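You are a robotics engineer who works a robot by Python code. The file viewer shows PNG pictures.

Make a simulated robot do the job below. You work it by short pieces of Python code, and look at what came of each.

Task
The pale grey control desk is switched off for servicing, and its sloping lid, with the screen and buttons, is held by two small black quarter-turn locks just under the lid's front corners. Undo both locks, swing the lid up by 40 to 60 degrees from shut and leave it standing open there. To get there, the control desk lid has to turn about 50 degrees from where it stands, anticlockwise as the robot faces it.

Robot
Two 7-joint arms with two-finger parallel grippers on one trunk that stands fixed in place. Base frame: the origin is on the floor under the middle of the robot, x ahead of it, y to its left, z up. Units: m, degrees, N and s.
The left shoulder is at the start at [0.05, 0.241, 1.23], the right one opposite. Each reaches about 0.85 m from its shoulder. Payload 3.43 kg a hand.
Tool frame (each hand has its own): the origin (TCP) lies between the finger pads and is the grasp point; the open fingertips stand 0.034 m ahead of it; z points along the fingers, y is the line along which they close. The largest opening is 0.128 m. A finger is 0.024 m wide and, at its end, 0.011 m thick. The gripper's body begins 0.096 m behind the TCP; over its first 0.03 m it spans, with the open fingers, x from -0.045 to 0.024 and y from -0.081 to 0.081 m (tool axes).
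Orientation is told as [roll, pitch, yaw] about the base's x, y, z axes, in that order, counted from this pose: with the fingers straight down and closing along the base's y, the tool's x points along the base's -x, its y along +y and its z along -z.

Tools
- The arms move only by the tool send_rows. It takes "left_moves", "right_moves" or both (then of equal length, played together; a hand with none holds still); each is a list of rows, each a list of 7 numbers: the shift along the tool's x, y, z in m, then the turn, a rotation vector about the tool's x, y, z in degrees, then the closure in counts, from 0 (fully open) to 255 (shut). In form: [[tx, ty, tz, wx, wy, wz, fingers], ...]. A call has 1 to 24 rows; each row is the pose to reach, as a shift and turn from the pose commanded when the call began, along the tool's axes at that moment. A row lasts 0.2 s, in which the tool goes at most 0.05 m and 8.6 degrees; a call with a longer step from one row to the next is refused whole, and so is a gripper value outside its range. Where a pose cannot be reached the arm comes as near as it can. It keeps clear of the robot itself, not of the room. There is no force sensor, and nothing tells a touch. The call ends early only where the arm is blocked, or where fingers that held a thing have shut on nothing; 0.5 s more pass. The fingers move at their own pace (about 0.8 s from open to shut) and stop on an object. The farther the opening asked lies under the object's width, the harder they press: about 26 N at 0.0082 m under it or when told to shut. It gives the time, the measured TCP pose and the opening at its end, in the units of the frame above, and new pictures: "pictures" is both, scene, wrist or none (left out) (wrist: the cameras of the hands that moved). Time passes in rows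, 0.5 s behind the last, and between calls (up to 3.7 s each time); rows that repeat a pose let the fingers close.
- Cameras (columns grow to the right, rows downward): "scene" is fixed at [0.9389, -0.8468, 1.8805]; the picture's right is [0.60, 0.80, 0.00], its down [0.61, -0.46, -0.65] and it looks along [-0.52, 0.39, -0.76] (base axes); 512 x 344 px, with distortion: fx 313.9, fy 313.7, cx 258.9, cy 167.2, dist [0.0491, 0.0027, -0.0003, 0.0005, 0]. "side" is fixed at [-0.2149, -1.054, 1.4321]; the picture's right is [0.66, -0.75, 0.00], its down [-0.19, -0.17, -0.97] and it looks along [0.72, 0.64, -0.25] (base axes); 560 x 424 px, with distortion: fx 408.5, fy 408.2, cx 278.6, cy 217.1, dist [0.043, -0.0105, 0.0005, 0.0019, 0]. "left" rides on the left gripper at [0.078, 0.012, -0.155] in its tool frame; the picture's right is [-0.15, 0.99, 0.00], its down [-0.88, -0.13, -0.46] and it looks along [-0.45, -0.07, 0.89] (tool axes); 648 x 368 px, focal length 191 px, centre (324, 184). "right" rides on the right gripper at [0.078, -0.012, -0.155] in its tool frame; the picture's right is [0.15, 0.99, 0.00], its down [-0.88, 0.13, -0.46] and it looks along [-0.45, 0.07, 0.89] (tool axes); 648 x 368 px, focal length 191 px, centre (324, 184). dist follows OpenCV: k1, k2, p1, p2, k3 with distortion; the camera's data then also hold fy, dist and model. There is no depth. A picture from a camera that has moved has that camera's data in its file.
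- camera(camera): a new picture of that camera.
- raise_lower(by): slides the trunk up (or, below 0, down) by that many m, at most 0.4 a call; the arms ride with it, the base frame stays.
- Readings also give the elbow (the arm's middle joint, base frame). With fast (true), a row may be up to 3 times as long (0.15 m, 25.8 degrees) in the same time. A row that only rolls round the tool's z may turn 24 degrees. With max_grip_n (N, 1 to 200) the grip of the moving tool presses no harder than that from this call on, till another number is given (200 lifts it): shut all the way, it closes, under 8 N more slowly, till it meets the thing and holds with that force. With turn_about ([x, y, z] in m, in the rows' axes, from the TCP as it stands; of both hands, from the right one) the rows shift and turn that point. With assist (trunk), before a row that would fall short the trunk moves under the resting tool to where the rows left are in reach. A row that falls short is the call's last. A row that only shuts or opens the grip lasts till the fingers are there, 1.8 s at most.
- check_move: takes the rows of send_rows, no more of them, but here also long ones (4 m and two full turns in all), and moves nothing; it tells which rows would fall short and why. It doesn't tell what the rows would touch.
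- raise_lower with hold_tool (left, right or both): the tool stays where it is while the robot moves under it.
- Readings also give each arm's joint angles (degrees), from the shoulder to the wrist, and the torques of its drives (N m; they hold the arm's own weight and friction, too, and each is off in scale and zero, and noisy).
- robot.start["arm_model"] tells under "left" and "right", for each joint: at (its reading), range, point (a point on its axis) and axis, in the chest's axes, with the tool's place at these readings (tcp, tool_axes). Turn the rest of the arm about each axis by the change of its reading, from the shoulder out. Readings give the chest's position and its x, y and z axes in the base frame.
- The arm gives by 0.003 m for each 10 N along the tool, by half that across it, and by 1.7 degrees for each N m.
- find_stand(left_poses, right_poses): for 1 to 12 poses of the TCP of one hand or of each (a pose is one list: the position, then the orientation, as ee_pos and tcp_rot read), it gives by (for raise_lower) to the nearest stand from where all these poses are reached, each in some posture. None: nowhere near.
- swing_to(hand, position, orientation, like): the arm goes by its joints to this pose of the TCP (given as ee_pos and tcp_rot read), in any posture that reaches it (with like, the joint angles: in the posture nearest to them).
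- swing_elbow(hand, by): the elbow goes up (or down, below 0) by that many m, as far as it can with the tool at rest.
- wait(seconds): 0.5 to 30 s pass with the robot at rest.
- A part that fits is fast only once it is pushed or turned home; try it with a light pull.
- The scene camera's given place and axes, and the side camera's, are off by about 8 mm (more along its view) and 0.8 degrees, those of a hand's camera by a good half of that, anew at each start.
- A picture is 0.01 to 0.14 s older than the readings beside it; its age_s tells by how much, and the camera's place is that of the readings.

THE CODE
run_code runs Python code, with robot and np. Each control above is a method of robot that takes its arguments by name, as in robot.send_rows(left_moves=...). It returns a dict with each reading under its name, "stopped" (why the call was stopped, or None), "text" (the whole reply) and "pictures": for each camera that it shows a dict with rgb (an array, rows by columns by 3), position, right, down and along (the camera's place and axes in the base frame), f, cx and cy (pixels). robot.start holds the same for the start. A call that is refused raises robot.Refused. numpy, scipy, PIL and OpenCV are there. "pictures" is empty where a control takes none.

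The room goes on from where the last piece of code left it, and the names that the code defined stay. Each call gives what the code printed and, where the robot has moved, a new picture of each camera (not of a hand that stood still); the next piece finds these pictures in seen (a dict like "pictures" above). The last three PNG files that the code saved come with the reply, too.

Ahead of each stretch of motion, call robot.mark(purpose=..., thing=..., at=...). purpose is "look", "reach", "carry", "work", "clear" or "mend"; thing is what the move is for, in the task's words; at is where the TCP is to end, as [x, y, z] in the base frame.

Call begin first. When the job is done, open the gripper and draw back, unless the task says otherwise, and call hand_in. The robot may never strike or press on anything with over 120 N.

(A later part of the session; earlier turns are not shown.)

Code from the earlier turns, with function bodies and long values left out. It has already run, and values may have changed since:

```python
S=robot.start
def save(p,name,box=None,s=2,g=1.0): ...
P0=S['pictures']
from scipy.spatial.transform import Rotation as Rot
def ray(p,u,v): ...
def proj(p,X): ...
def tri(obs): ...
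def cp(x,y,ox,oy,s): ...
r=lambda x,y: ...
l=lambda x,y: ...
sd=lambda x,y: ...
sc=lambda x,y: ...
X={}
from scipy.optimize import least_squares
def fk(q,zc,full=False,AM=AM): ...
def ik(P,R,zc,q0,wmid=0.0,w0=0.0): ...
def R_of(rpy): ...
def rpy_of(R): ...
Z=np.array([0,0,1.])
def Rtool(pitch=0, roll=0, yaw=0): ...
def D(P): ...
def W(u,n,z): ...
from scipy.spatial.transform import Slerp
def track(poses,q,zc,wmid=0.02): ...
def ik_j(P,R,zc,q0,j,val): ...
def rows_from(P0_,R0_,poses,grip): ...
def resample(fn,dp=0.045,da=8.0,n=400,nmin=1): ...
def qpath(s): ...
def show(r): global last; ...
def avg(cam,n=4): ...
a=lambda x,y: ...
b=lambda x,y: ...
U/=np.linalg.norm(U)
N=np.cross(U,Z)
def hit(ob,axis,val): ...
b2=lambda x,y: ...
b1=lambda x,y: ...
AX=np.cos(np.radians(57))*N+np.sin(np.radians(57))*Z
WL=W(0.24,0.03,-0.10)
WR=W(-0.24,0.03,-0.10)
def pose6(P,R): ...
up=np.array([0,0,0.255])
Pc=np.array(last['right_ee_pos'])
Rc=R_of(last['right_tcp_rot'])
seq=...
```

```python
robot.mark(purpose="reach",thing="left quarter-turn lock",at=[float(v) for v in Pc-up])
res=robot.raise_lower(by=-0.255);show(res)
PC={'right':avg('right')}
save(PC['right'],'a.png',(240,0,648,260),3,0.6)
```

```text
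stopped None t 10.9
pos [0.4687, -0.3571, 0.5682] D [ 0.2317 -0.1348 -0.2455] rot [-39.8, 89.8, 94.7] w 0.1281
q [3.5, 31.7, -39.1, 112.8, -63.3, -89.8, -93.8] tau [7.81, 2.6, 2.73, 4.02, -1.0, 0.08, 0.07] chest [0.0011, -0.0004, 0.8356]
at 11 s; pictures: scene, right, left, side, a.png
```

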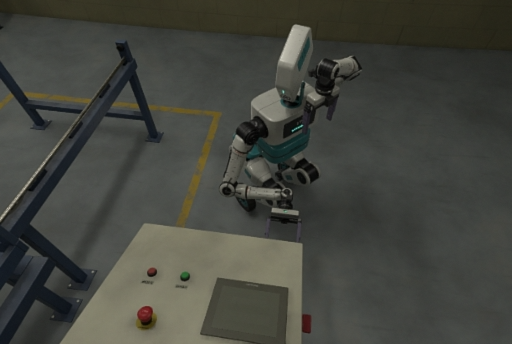

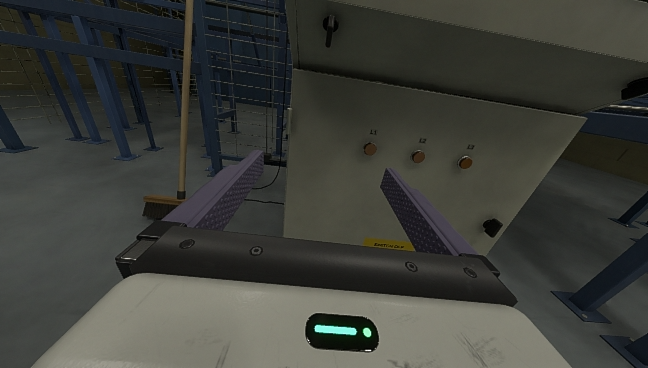

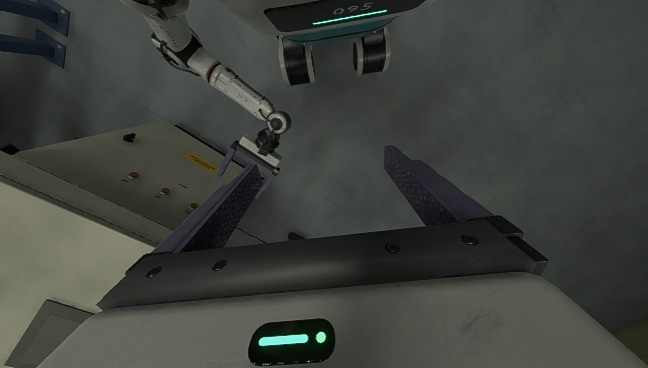

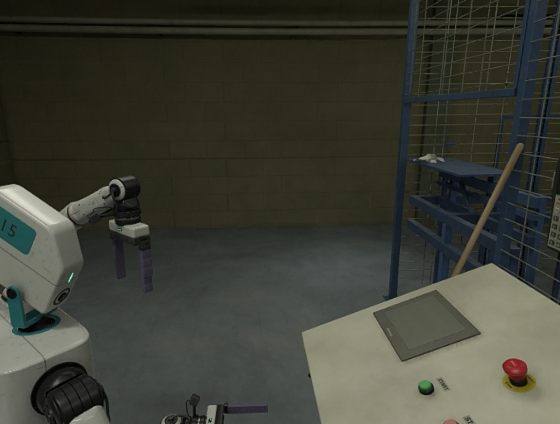

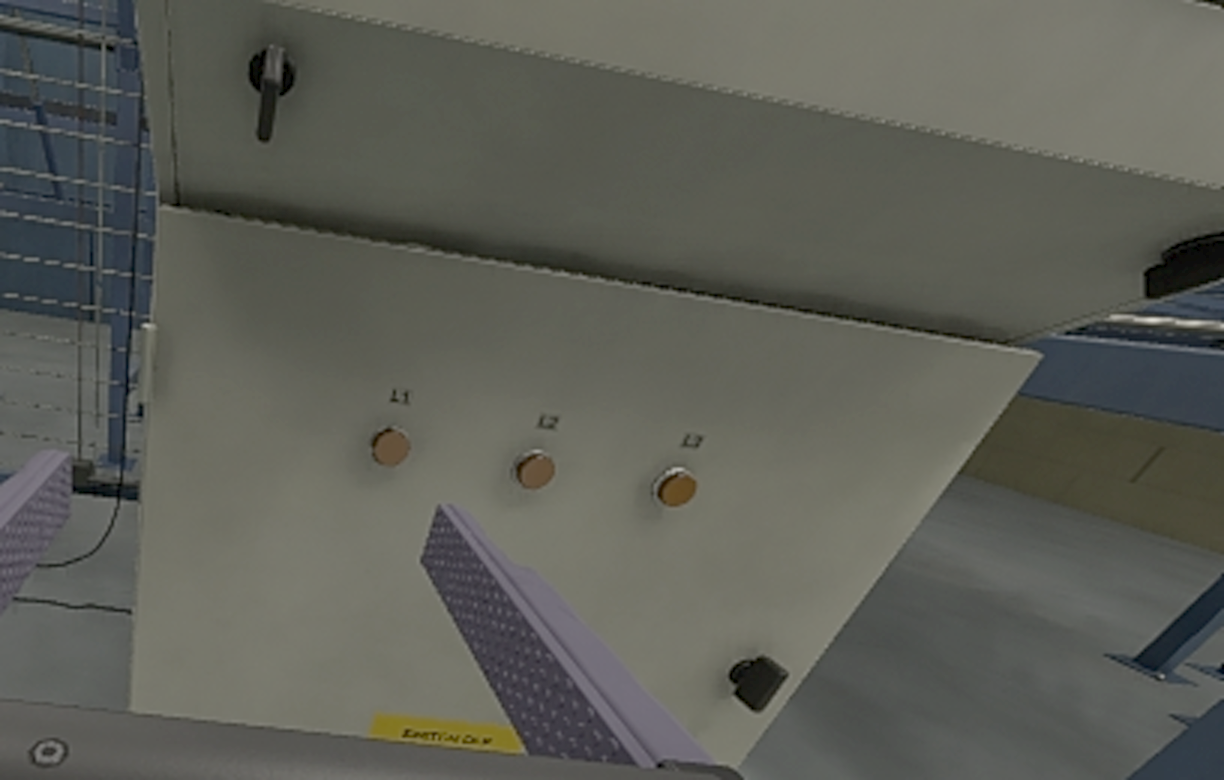

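```python
save(PC['right'],'a.png',(280,0,370,80),14,0.5)
save(PC['right'],'b.png',(560,50,648,130),14,0.5)
save(PC['right'],'c.png',(470,205,520,250),20,0.5)
c=lambda x,y:(PC['right'],)+cp(x,y,240,0,3)
F={'L1':[b(426,881),c(391,448)],'L2':[b(577,899),c(536,470)],'doorTR':[b(1092,796),c(1044,353)],'doorTL':[b(183,691),c(161,204)],
'wingLtip':[b1(466,715),c(272,85)]}
for k,o in F.items():
    X[k],e=tri(o);print(k,X[k],D(X[k]),e)
print(hit(c(270,0),1,0.012),hit(c(1224,188),1,0.012))
print(hit(c(176,205),0,0.28),hit(c(1005,341),0,-0.28))
```

```text
L1 [ 0.5618 -0.6003  0.5419] [ 0.1245  0.1025 -0.2718] [array([-0.1, -0. ]), array([0.2, 0. ])]
L2 [ 0.4855 -0.6748  0.5411] [ 0.0179  0.1008 -0.2726] [array([-0., -0.]), array([0., 0.])]
doorTR [ 0.2687 -0.9082  0.6658] [-0.3005  0.1111 -0.1479] [array([-0.2, -0.1]), array([0.2, 0.1])]
doorTL [ 0.6853 -0.4811  0.6664] [ 0.2961  0.1064 -0.1473] [array([ 0., -0.]), array([-0., -0.])]
wingLtip [ 0.5822 -0.4571  0.7116] [ 0.2405  0.0163 -0.1021] [array([-0., -0.]), array([ 0., -0.])]
[ 0.2456  0.012  -0.0768] [-0.1922  0.012  -0.0769]
[ 0.28    0.042  -0.1499] [-0.28    0.1207 -0.1442]
at 11 s; pictures: a.png, b.png, c.png
```

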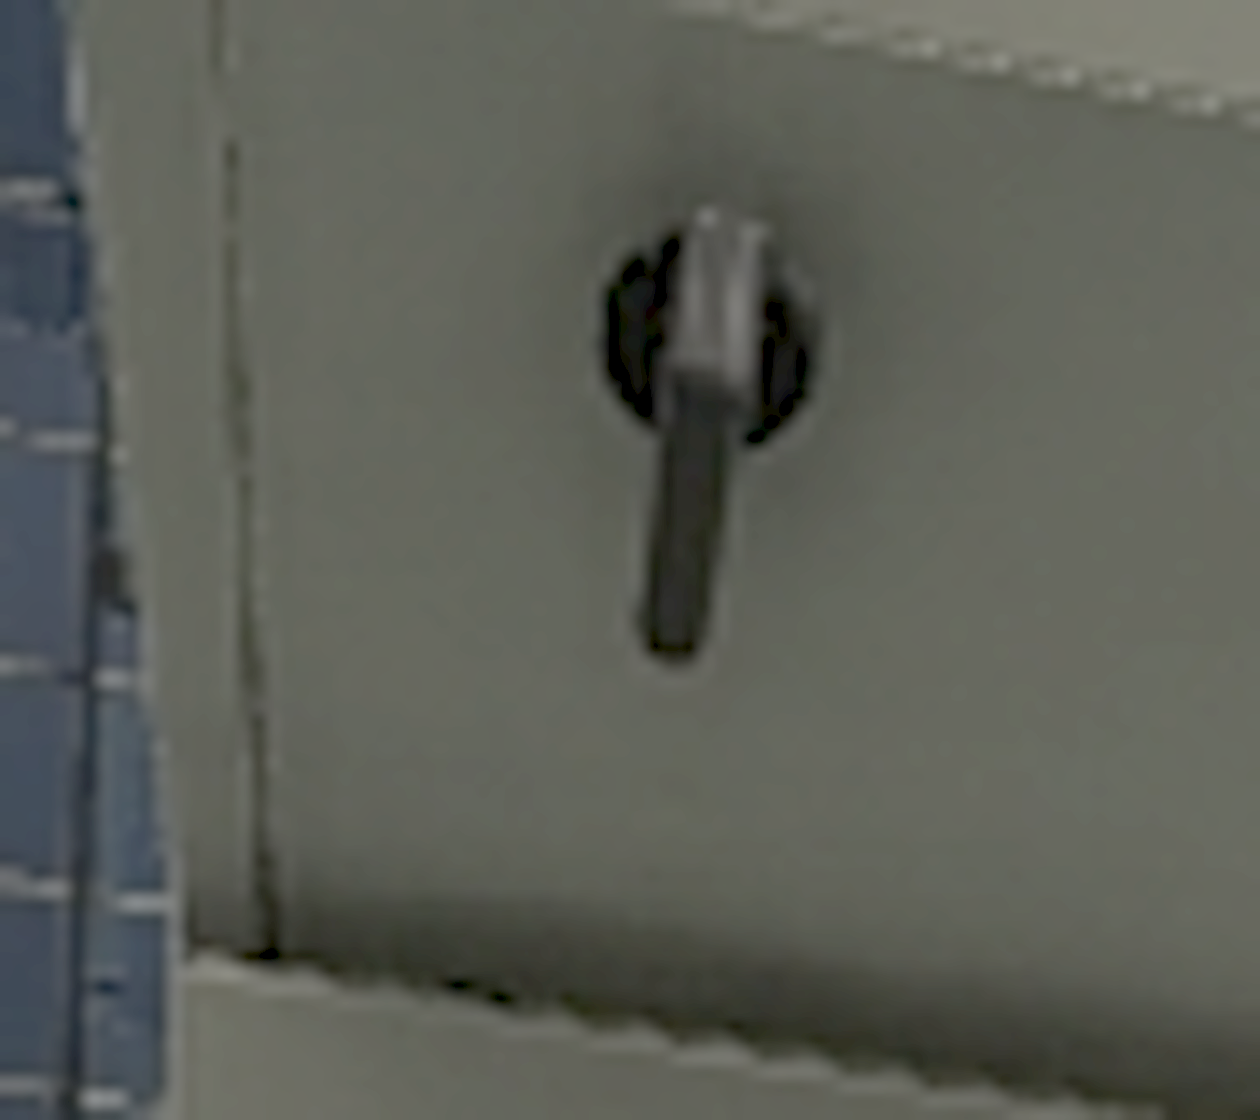

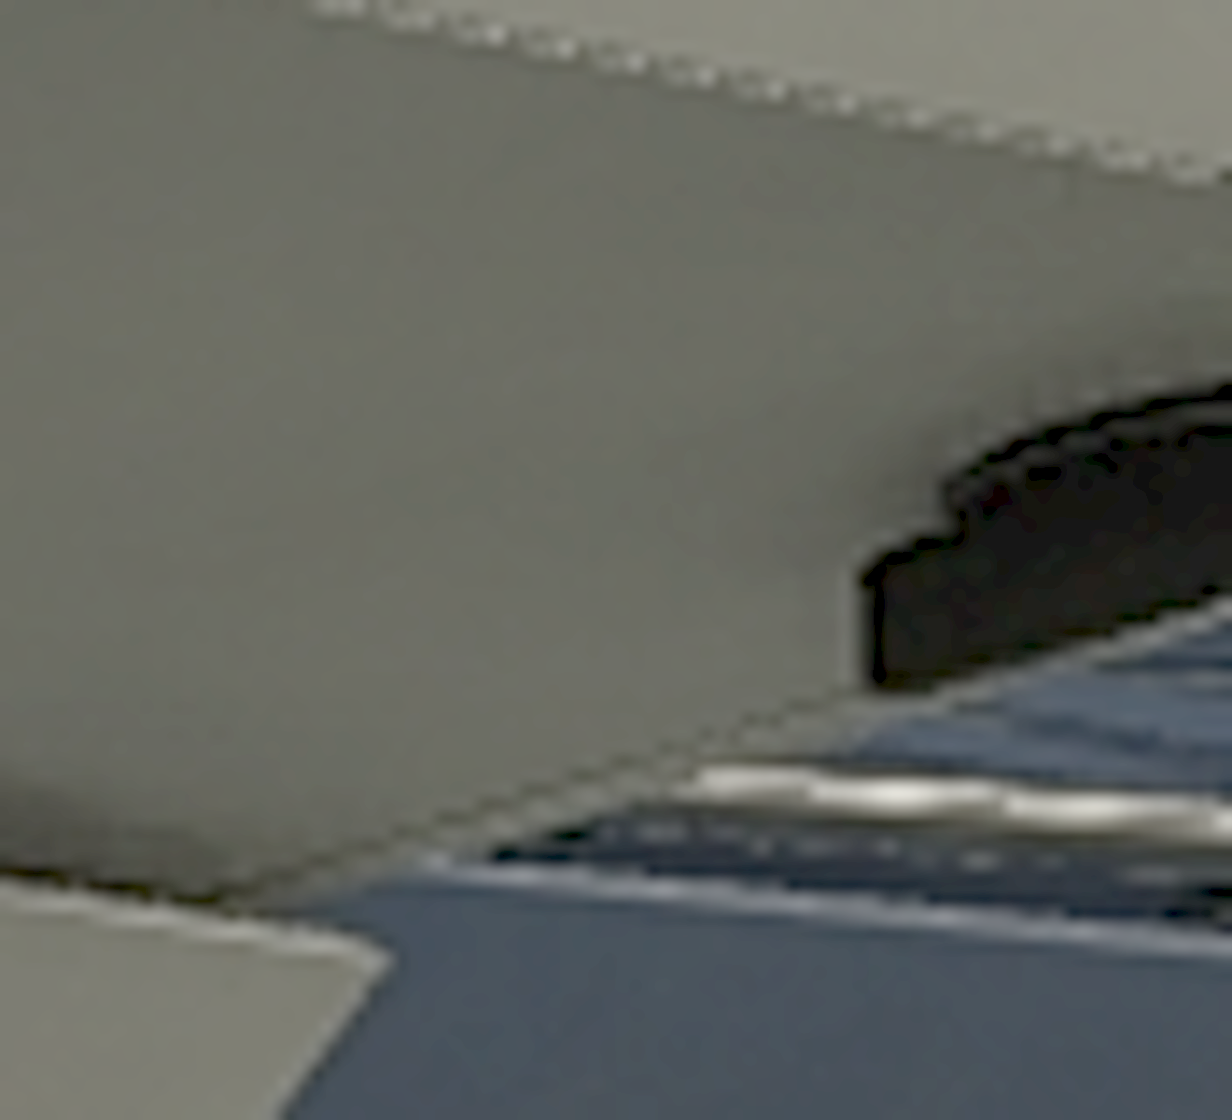

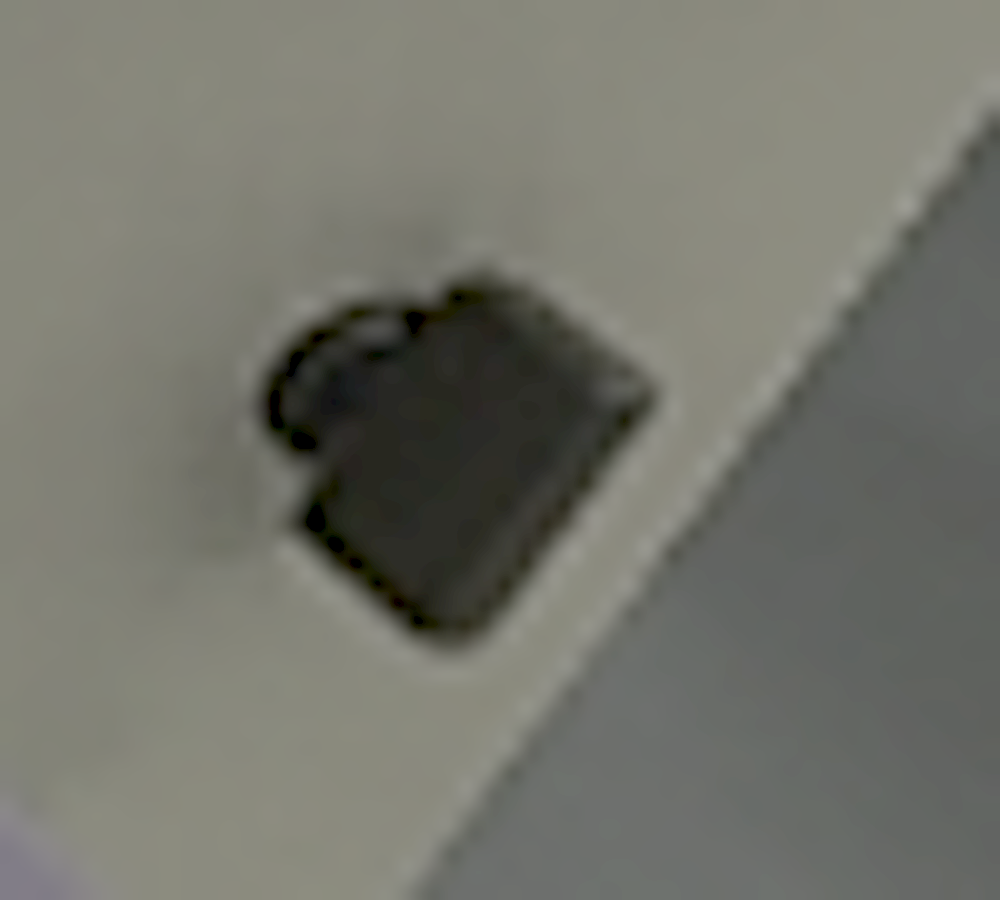

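```python
PIT=57.6
AX=np.cos(np.radians(PIT))*N+np.sin(np.radians(PIT))*Z
TT=np.sin(np.radians(PIT))*N-np.cos(np.radians(PIT))*Z
c1=lambda x,y:(PC['right'],)+cp(x,y,280,0,14)
def hitp(ob,P,n):
    o,d=ray(*ob);return o+d*((P-o)@n)/(d@n)
tipF=tri([b1(466,715),c1(708,380)])[0];tipB=hitp(c1(668,662),tipF,AX)
print(D(tipF),D(tipB),np.linalg.norm(tipF-tipB))
EL=(tipF+tipB)/2
Pc=np.array(last['right_ee_pos']);Rc=R_of(last['right_tcp_rot'])
PC['P'],PC['R']=Pc.copy(),Rc.copy()
for y in (-.064,.064):
    for x in (.012,-.012): print(x,y,proj(PC['right'],Pc+Rc@[x,y,.034]))
def cnt(w): return float(np.clip(255*(1-w/0.128),0,255))
def line(Pa,Ra,Pb,Rb,**k):
    sl=Slerp([0,1],Rot.from_matrix([Ra,Rb]))
    return resample(lambda s:(Pa+(Pb-Pa)*s,sl(min(max(s,0),1)).as_matrix()),n=20,**k)
def go(poses,grip,**k):
    global Pc,Rc
    res=robot.send_rows(right_moves=rows_from(Pc,Rc,poses,grip),**k);show(res)
    Pc,Rc=poses[-1]
    Pm=np.array(res['right_ee_pos']);Rm=R_of(res['right_tcp_rot'])
    print('err tool',Rc.T@(Pm-Pc),np.degrees(Rot.from_matrix(Rc.T@Rm).as_rotvec()))
    if res['stopped']: print(res['text'])
    return res
Pt=EL-0.059*AX
poses=line(Pc,Rc,Pt,Rtool(-PIT),da=7)
print(len(poses),robot.check_move(right_moves=rows_from(Pc,Rc,poses,0))['text'])
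robot.mark(purpose="reach",thing="left quarter-turn lock",at=[float(v) for v in Pt])
res=go(poses,cnt(0.036))
PD={'right':avg('right'),'P':np.array(res['right_ee_pos']),'R':R_of(res['right_tcp_rot'])}
save(PD['right'],'a.png',(270,100,390,220),10,0.6)
save(PC['right'],'b.png',(235,135,415,205),8,0.7)
```

```text
[ 0.2408  0.0148 -0.1011] [ 0.2414  0.0417 -0.1182] 0.03191054522689725
0.012 -0.064 [261.6144 149.1003]
-0.012 -0.064 [261.666  170.6137]
0.012 0.064 [383.4945 166.1601]
-0.012 0.064 [377.3732 185.9761]
9 every row is in reach
stopped None t 13.3
pos [0.5689, -0.4418, 0.6543] D [ 0.2421 -0.004  -0.1594] rot [-180.1, 32.2, -44.7] w 0.0362
q [34.4, 26.7, -47.1, 41.4, -106.0, -96.3, -43.4] tau [15.93, 4.99, 2.85, 2.79, -0.28, -0.35, -0.04] chest [0.0011, -0.0004, 0.8355]
err tool [ 0.0006 -0.001  -0.0002] [0.1221 0.2    0.0347]
at 13 s; pictures: scene, right, side, a.png, b.png
```

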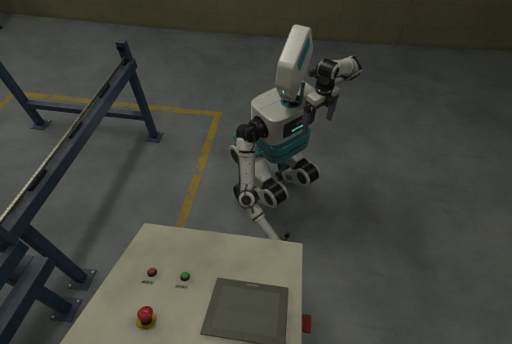

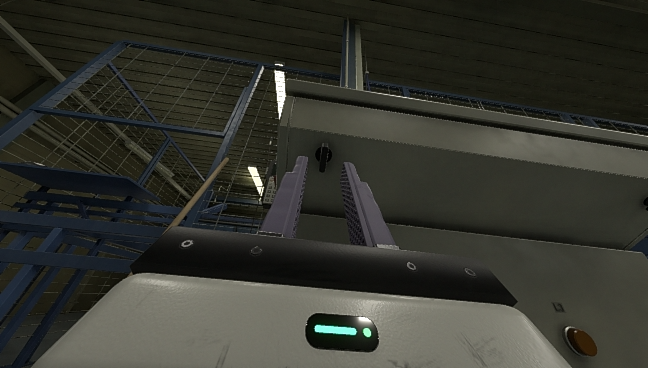

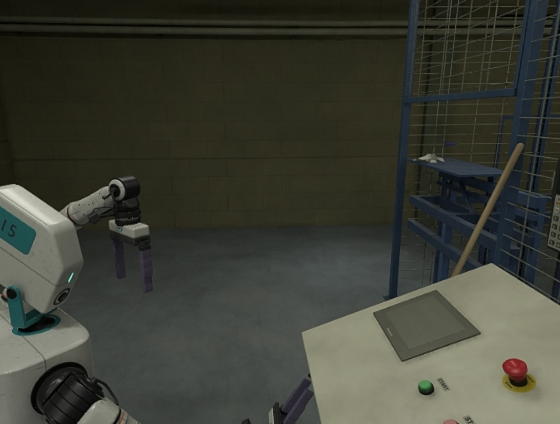

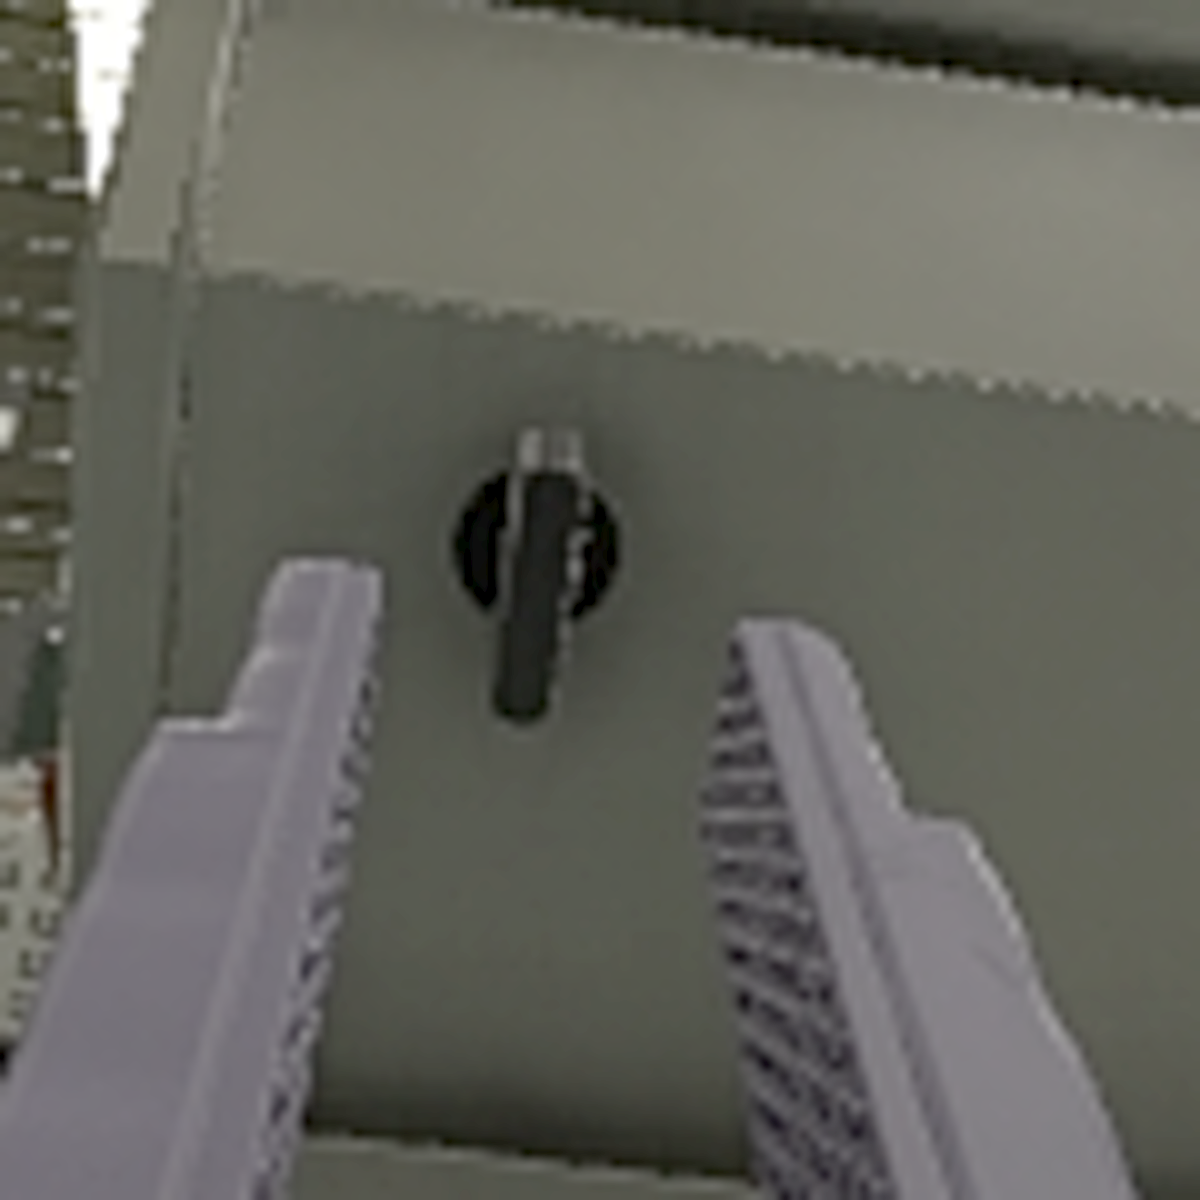

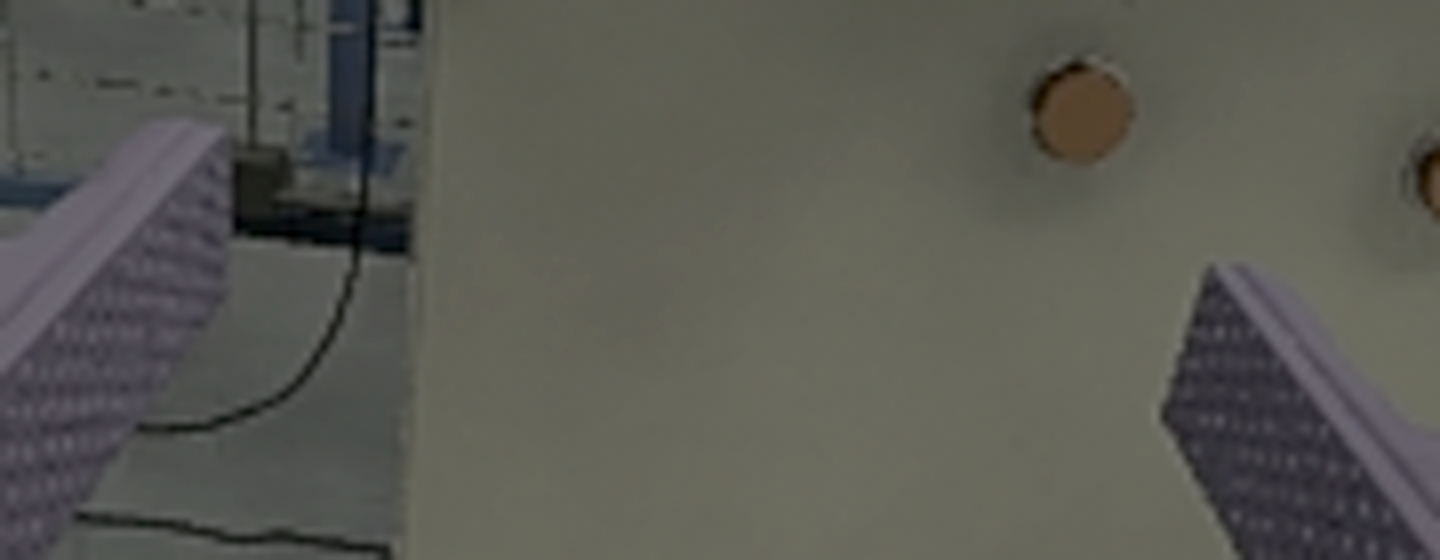

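```python
P0['P'],P0['R']=np.array(S['right_ee_pos']),R_of(S['right_tcp_rot'])
def camR(p): return np.c_[p['right'],p['down'],p['along']]
def corr(p,x):
    q=dict(p);Rm=camR(p);q['position']=p['position']+Rm@x[:3]
    Rn=Rm@Rot.from_rotvec(x[3:6]).as_matrix();q['right'],q['down'],q['along']=Rn.T;return q
d1=lambda x,y:(PD['right'],)+cp(x,y,270,100,10)
cf=lambda x,y:(PC['right'],)+cp(x,y,235,135,8)
dd=lambda x,y:(PD['right'],x,y)
# nominal camera in tool frame
cam0={'position':np.array([0.078,-0.012,-0.155]),'f':191.1,'cx':324.,'cy':184.}
for Q in (P0,PC,PD): print(Q['R'].T@(Q['right']['position']-Q['P']),(Q['R'].T@camR(Q['right'])).T.ravel())
cam0['position']=np.mean([Q['R'].T@(Q['right']['position']-Q['P']) for Q in (P0,PC,PD)],0)
cam0['right'],cam0['down'],cam0['along']=np.mean([(Q['R'].T@camR(Q['right'])).T for Q in (P0,PC,PD)],0)
FING=[((.0115,-.064,.034),cf(231,130)),((-.0115,-.064,.034),cf(230,297)),((.0115,.064,.034),cf(1214,264)),((-.0115,.064,.034),cf(1161,416)),
((.0115,-.0181,.034),d1(381,571)),((.0115,.0181,.034),d1(738,620)),((-.0115,.0181,.034),d1(700,825))]
OBS={
'FR':[r(637,93),a(1248,709),b(1507,681)],
'FL':[r(1132,604),a(97,588),b(143,498)],
'BR':[r(48,551),a(806,176),b(909,221)],
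'BL':[a(222,83),b(276,110)],
'green':[r(673,488),a(701,358),b(828,342)],
'scrFR':[r(781,557),a(560,361),b(670,340)],
'scrBR':[r(629,686),a(518,217),b(607,226)],
'botR':[r(697,120),a(1133,787),b2(755,493)],
'botL':[b1(95,527),d1(100,260)],
'seamL':[b1(172,535),d1(182,270)],
'L1':[b(426,881),c(391,448)],'L2':[b(577,899),c(536,470),r(971,394)],'L3':[c(677,488),r(906,327)],
'doorTR':[b2(130,490),c(1044,353)],'doorTL':[b(183,691),c(161,204)],
'wFo':[b1(466,715),c1(708,380),d1(551,470)],'wFi':[b1(473,612),c1(730,212),d1(552,428)],'wBo':[c1(668,662),d1(520,724)],'base':[c1(712,340),d1(538,548)],
}
def bundle(OBS):
    ks=list(OBS);x0=np.r_[np.zeros(6),np.concatenate([tri(OBS[k])[0] for k in ks])]
    def f(x):
        o=[x[:3]/0.004,x[3:6]/np.radians(0.5)]
        cc=corr(cam0,x)
        for P,ob in FING: o.append((proj(cc,P)-ob[1:])/0.5)
        for i,k in enumerate(ks):
            for ob in OBS[k]: o.append((proj(corr(ob[0],x),x[6+3*i:9+3*i])-ob[1:])/0.7)
        return np.concatenate(o)
    s=least_squares(f,x0,x_scale=0.01)
    return s.x[:6],{k:s.x[6+3*i:9+3*i] for i,k in enumerate(ks)},s
CX,XB,s=bundle(OBS)
print(CX[:3],np.degrees(CX[3:]),np.sqrt(np.mean(s.fun**2)),s.fun[6:20])
for k in XB: print(k,D(XB[k]),'tool',PD['R'].T@(XB[k]-PD['P']))
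```

```text
[ 0.0782 -0.0132 -0.1555] [ 0.1467  0.9892  0.0014 -0.8808  0.1311 -0.4548 -0.4501  0.0656  0.8906]
[ 0.0776 -0.0091 -0.1553] [ 0.1448  0.9894  0.0014 -0.8809  0.1296 -0.4552 -0.4507  0.0647  0.8904]
[ 0.0774 -0.01   -0.1546] [ 0.1459  0.9893 -0.0017 -0.8803  0.129  -0.4564 -0.4513  0.0681  0.8898]
[-0.0018 -0.0017  0.0006] [-0.2429  0.2247  0.01  ] 0.5316704878077064 [ 0.2925 -0.4385  0.3732 -0.9411 -1.4703  0.2684 -0.3269  0.0941  1.9325  0.5136 -0.4978  0.3831 -0.9681 -1.6158]
FR [-0.2953 -0.002   0.0026] tool [0.085  0.5376 0.137 ]
FL [ 0.3014 -0.0015  0.0004] tool [ 0.083  -0.0591  0.1366]
BR [-0.2962  0.5293  0.2005] tool [-0.2591  0.5397  0.5876]
BL [0.3023 0.5294 0.1986] tool [-0.2606 -0.0588  0.5873]
green [-0.0611  0.201   0.0901] tool [-0.0403  0.3039  0.3197]
scrFR [0.038  0.1918 0.0777] tool [-0.0392  0.2047  0.3045]
scrBR [0.0384 0.3625 0.1418] tool [-0.1494  0.2047  0.4497]
botR [-0.2891  0.0083 -0.0703] tool [0.0374 0.5313 0.0808]
botL [ 0.2989  0.0151 -0.0759] tool [ 0.0283 -0.0567  0.0809]
seamL [ 0.2887  0.0149 -0.0758] tool [ 0.0286 -0.0464  0.0809]
L1 [ 0.1248  0.1017 -0.2717] tool [-0.1492  0.1173 -0.039 ]
L2 [ 0.019   0.0985 -0.2719] tool [-0.1466  0.2231 -0.0411]
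L3 [-0.0881  0.0985 -0.2708] tool [-0.1459  0.3302 -0.0404]
doorTR [-0.3015  0.1109 -0.1477] tool [-0.0907  0.5438  0.0699]
doorTL [ 0.2961  0.1071 -0.1479] tool [-0.0879 -0.0539  0.069 ]
wFo [ 0.2422  0.0129 -0.1013] tool [ 0.0167 -0.      0.0582]
wFi [ 0.2422  0.021  -0.0876] tool [0.0171 0.     0.074 ]
wBo [ 0.2422  0.0364 -0.1195] tool [-0.0129 -0.      0.0553]
base [ 0.2421  0.034  -0.0945] tool [0.0025 0.0001 0.0751]
at 13 s; pictures: none, as the robot has not moved
```

```python
GL=PD['P']+PD['R']@[0.002,0.0,0.037]
robot.mark(purpose="reach",thing="left quarter-turn lock",at=[float(v) for v in GL])
poses=line(Pc,Rc,GL,Rc,dp=0.014)
res=go(poses+[poses[-1]],[cnt(0.036)]*len(poses)+[255],max_grip_n=22)
PE={'right':avg('right'),'P':np.array(res['right_ee_pos']),'R':R_of(res['right_tcp_rot'])}
save(PE['right'],'a.png',(270,100,390,220),8,0.6)
```

```text
stopped None t 15.7
pos [0.5822, -0.4535, 0.6869] D [ 0.2431  0.0137 -0.1268] rot [179.8, 32.3, -45.0] w 0.0079
q [35.8, 30.0, -46.3, 46.6, -105.1, -92.1, -46.2] tau [17.42, 4.25, 2.98, 2.52, -0.41, -0.39, -0.03] chest [0.0011, -0.0004, 0.8356]
err tool [ 0.0004 -0.001   0.    ] [ 0.0616  0.0996 -0.2187]
at 16 s; pictures: scene, right, side, a.png
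```

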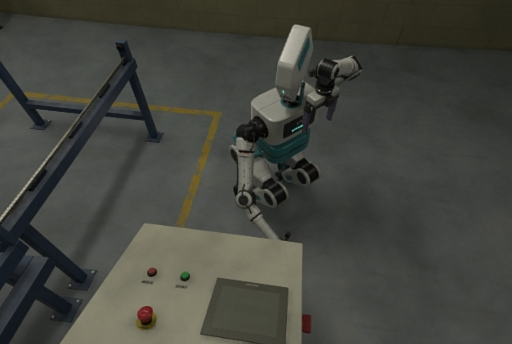

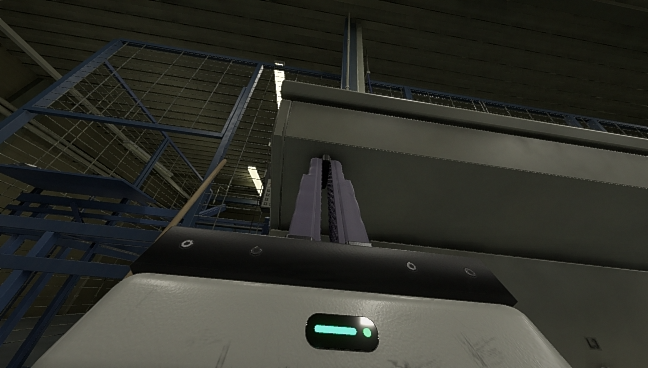

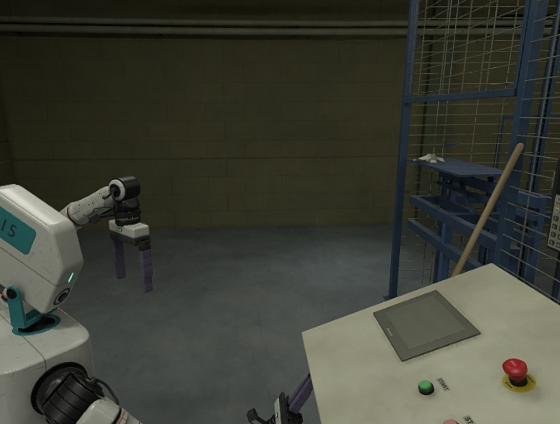

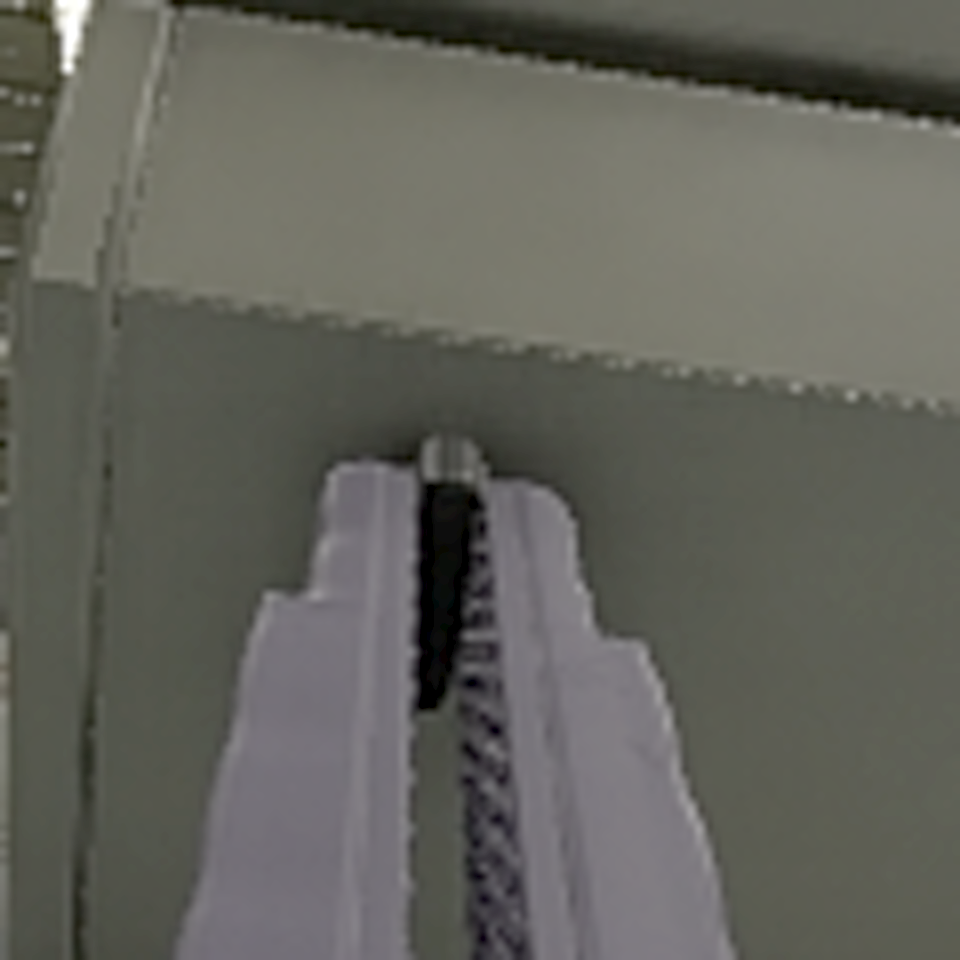

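```python
robot.mark(purpose="work",thing="left quarter-turn lock",at=[float(v) for v in GL])
res=go([(GL,Rtool(-PIT,a_)) for a_ in (-4,-8,-12)],255)
save(avg('right'),'a.png',(270,100,390,220),8,0.6)
```

```text
stopped None t 16.6
pos [0.5823, -0.4534, 0.6869] D [ 0.2433  0.0137 -0.1268] rot [172.9, 31.6, -58.1] w 0.0079
q [35.7, 29.7, -45.7, 46.5, -105.6, -91.9, -57.2] tau [14.56, 4.88, 2.93, 2.14, -0.33, -0.41, -0.25] chest [0.0011, -0.0003, 0.8356]
err tool [ 0.0006 -0.001   0.    ] [-0.0121  0.0924  0.6508]
at 17 s; pictures: scene, right, side, a.png
```

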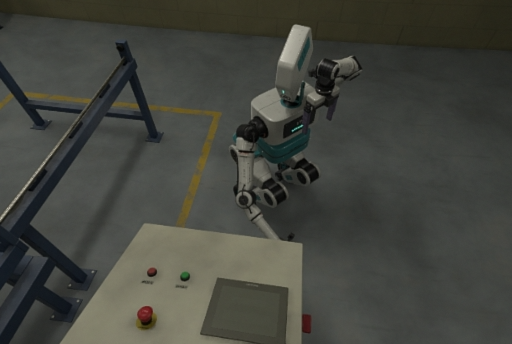

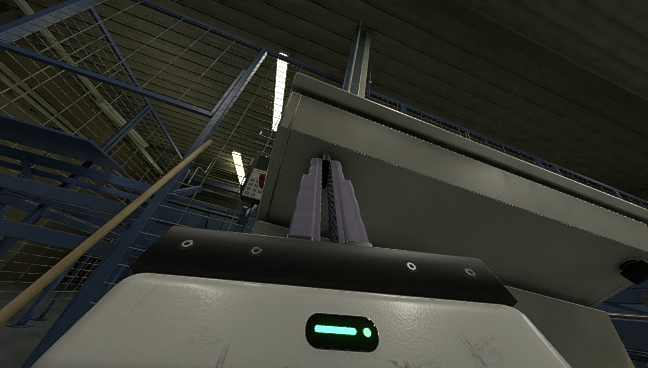

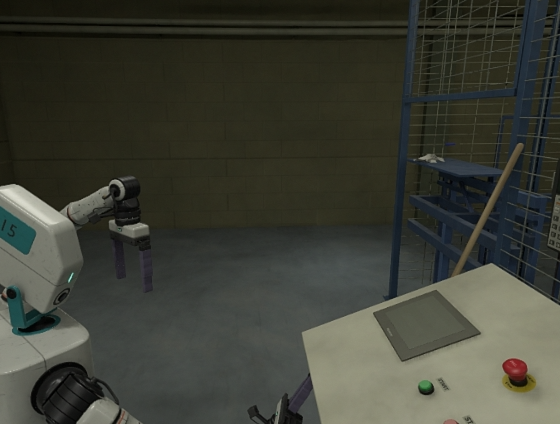

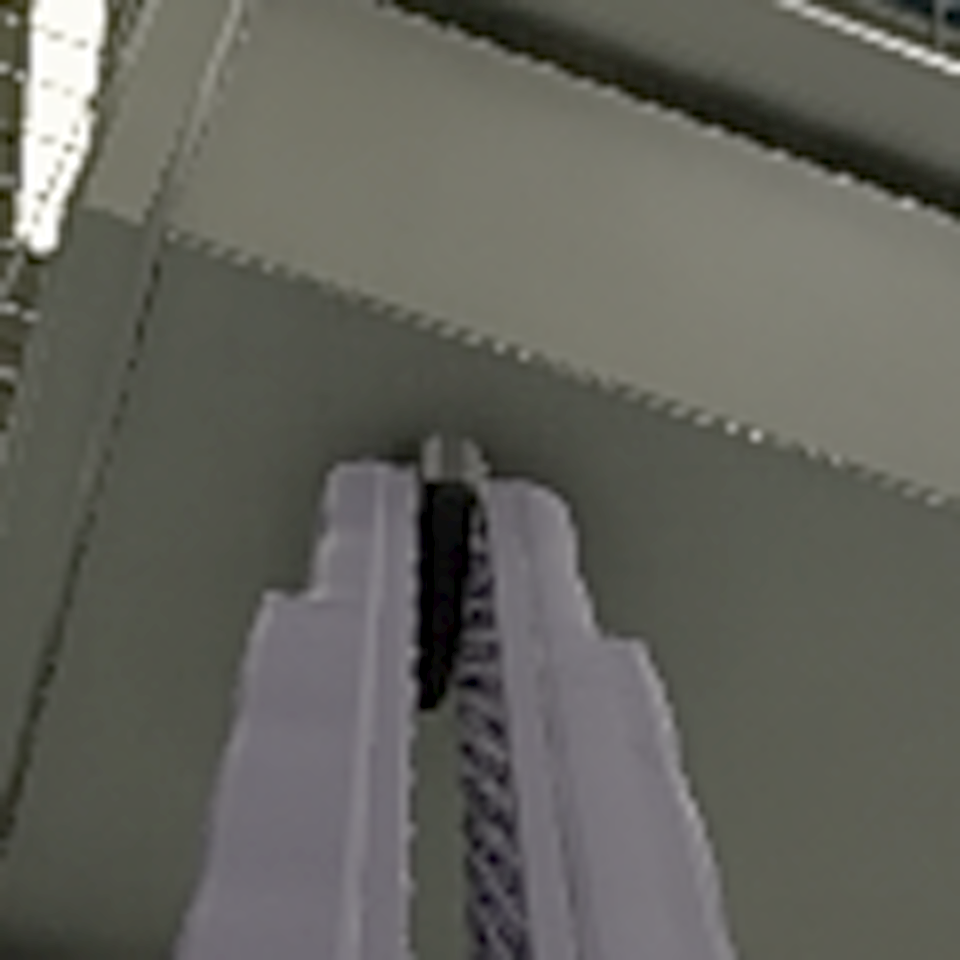

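```python
res=go([(GL,Rtool(-PIT,a_)) for a_ in (-22,-34,-46,-58,-70,-80,-87,-90.5)],255)
PF={'right':avg('right'),'P':np.array(res['right_ee_pos']),'R':R_of(res['right_tcp_rot'])}
save(PF['right'],'a.png',(270,100,390,220),8,0.6)
save(PD['right'],'b.png',(560,160,648,270),8,0.5)
```

```text
stopped None t 18.4
pos [0.5815, -0.4551, 0.687] D [ 0.2415  0.0143 -0.1267] rot [147.9, -0.2, -134.8] w 0.0079
q [34.6, 28.4, -41.2, 46.0, -109.6, -90.4, -135.4] tau [16.25, 5.63, 2.73, 3.12, -0.56, -0.6, -0.01] chest [0.0012, -0.0005, 0.8355]
err tool [-0.0007 -0.0001  0.0004] [-0.3005  0.1365  0.3436]
at 18 s; pictures: scene, right, side, a.png, b.png
```

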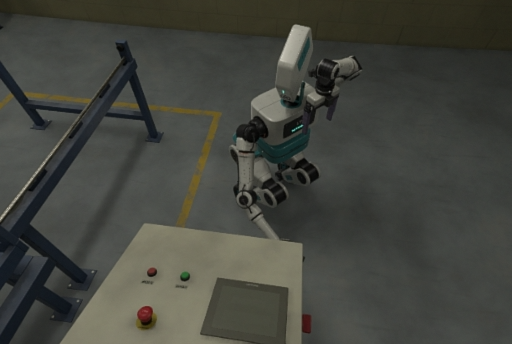

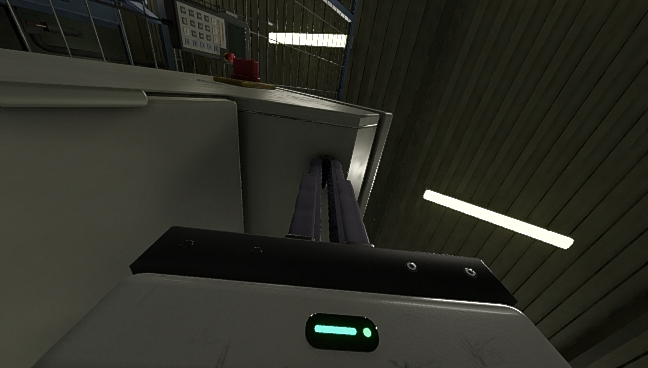

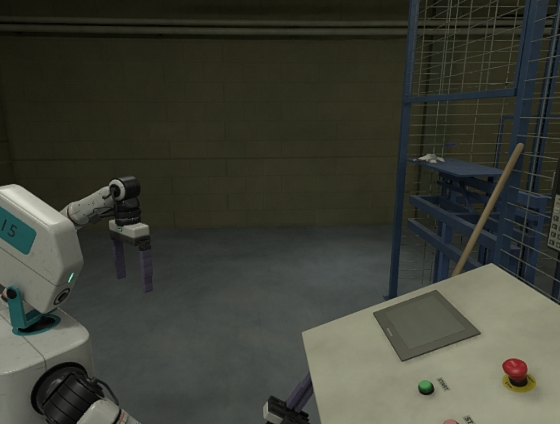

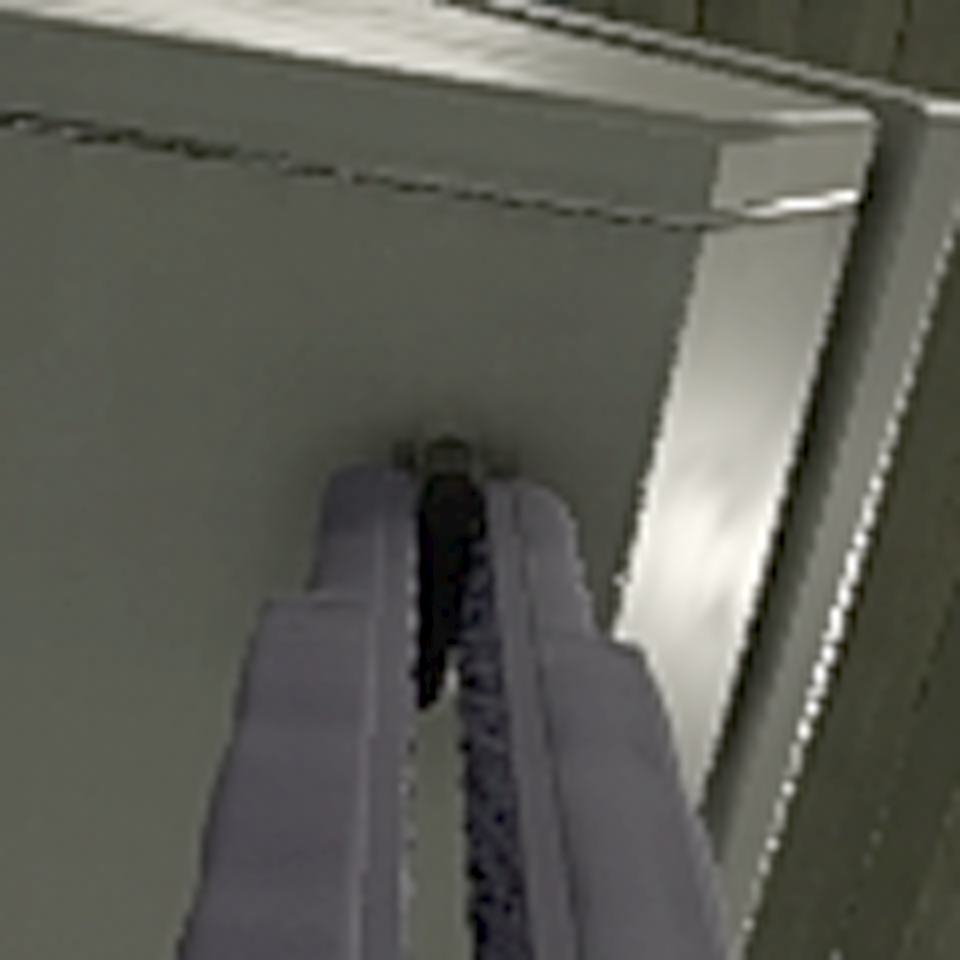

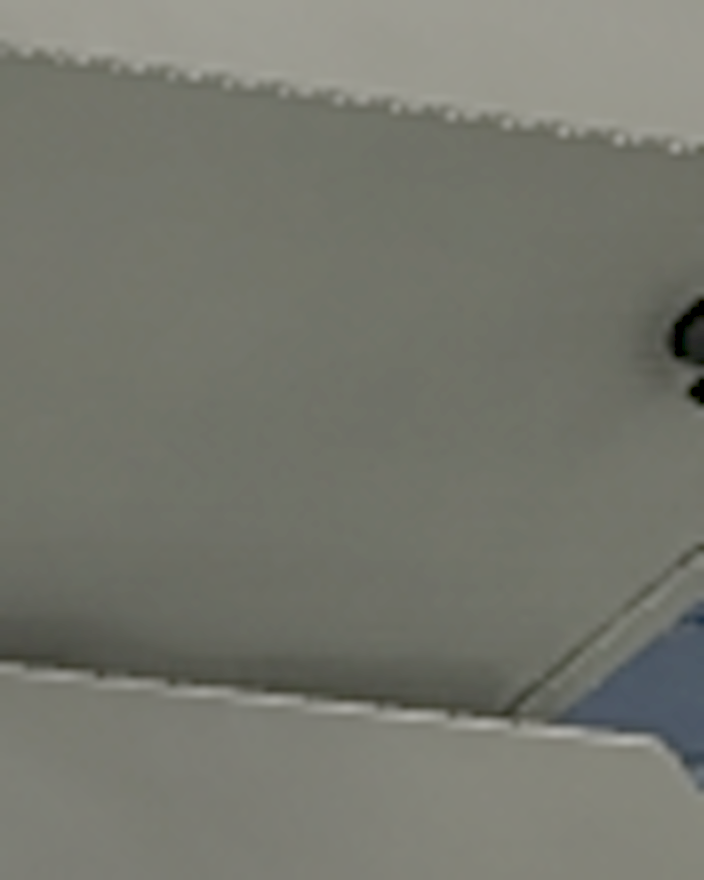

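```python
PL_out=GL-0.037*AX
PR_out=PL_out-0.482*U
R90=Rtool(-PIT,-90.5)
p1=[(GL,R90),(GL-0.012*AX,R90),(GL-0.03*AX,R90)]
def fn(s): 
    e=s
    return (PL_out+(PR_out-PL_out)*e+0.007*AX*max(0,1-s*12), Rtool(-PIT,-90.5*(1-e)))
ss=np.r_[0.04,np.linspace(0.12,0.92,10),0.975,1.0]
p2=[fn(s_) for s_ in ss]
txt=robot.check_move(right_moves=rows_from(Pc,Rc,p1+p2,cnt(0.036)))['text'];print(txt)
if 'every row' in txt:
    robot.mark(purpose="reach",thing="right quarter-turn lock",at=[float(v) for v in PR_out])
    res=go(p1+p2,cnt(0.036))
    PG={'right':avg('right'),'P':np.array(res['right_ee_pos']),'R':R_of(res['right_tcp_rot'])}
    save(PG['right'],'a.png',(270,100,390,220),10,0.6)
    save(PG['right'],'b.png',(0,0,450,240),3,0.6)
```

```text
every row is in reach
stopped None t 22.5
pos [0.2272, -0.7832, 0.6549] D [-0.241  -0.0064 -0.1588] rot [179.7, 32.1, -44.5] w 0.0358
q [-7.8, 58.2, -26.8, 30.3, -84.8, -103.4, 10.9] tau [1.83, 15.14, 2.72, -0.79, 0.15, -0.46, -0.04] chest [0.0011, -0.0004, 0.8355]
err tool [ 0.0002  0.0011 -0.0008] [0.4288 0.3005 0.2033]
at 23 s; pictures: scene, right, side, a.png, b.png
```

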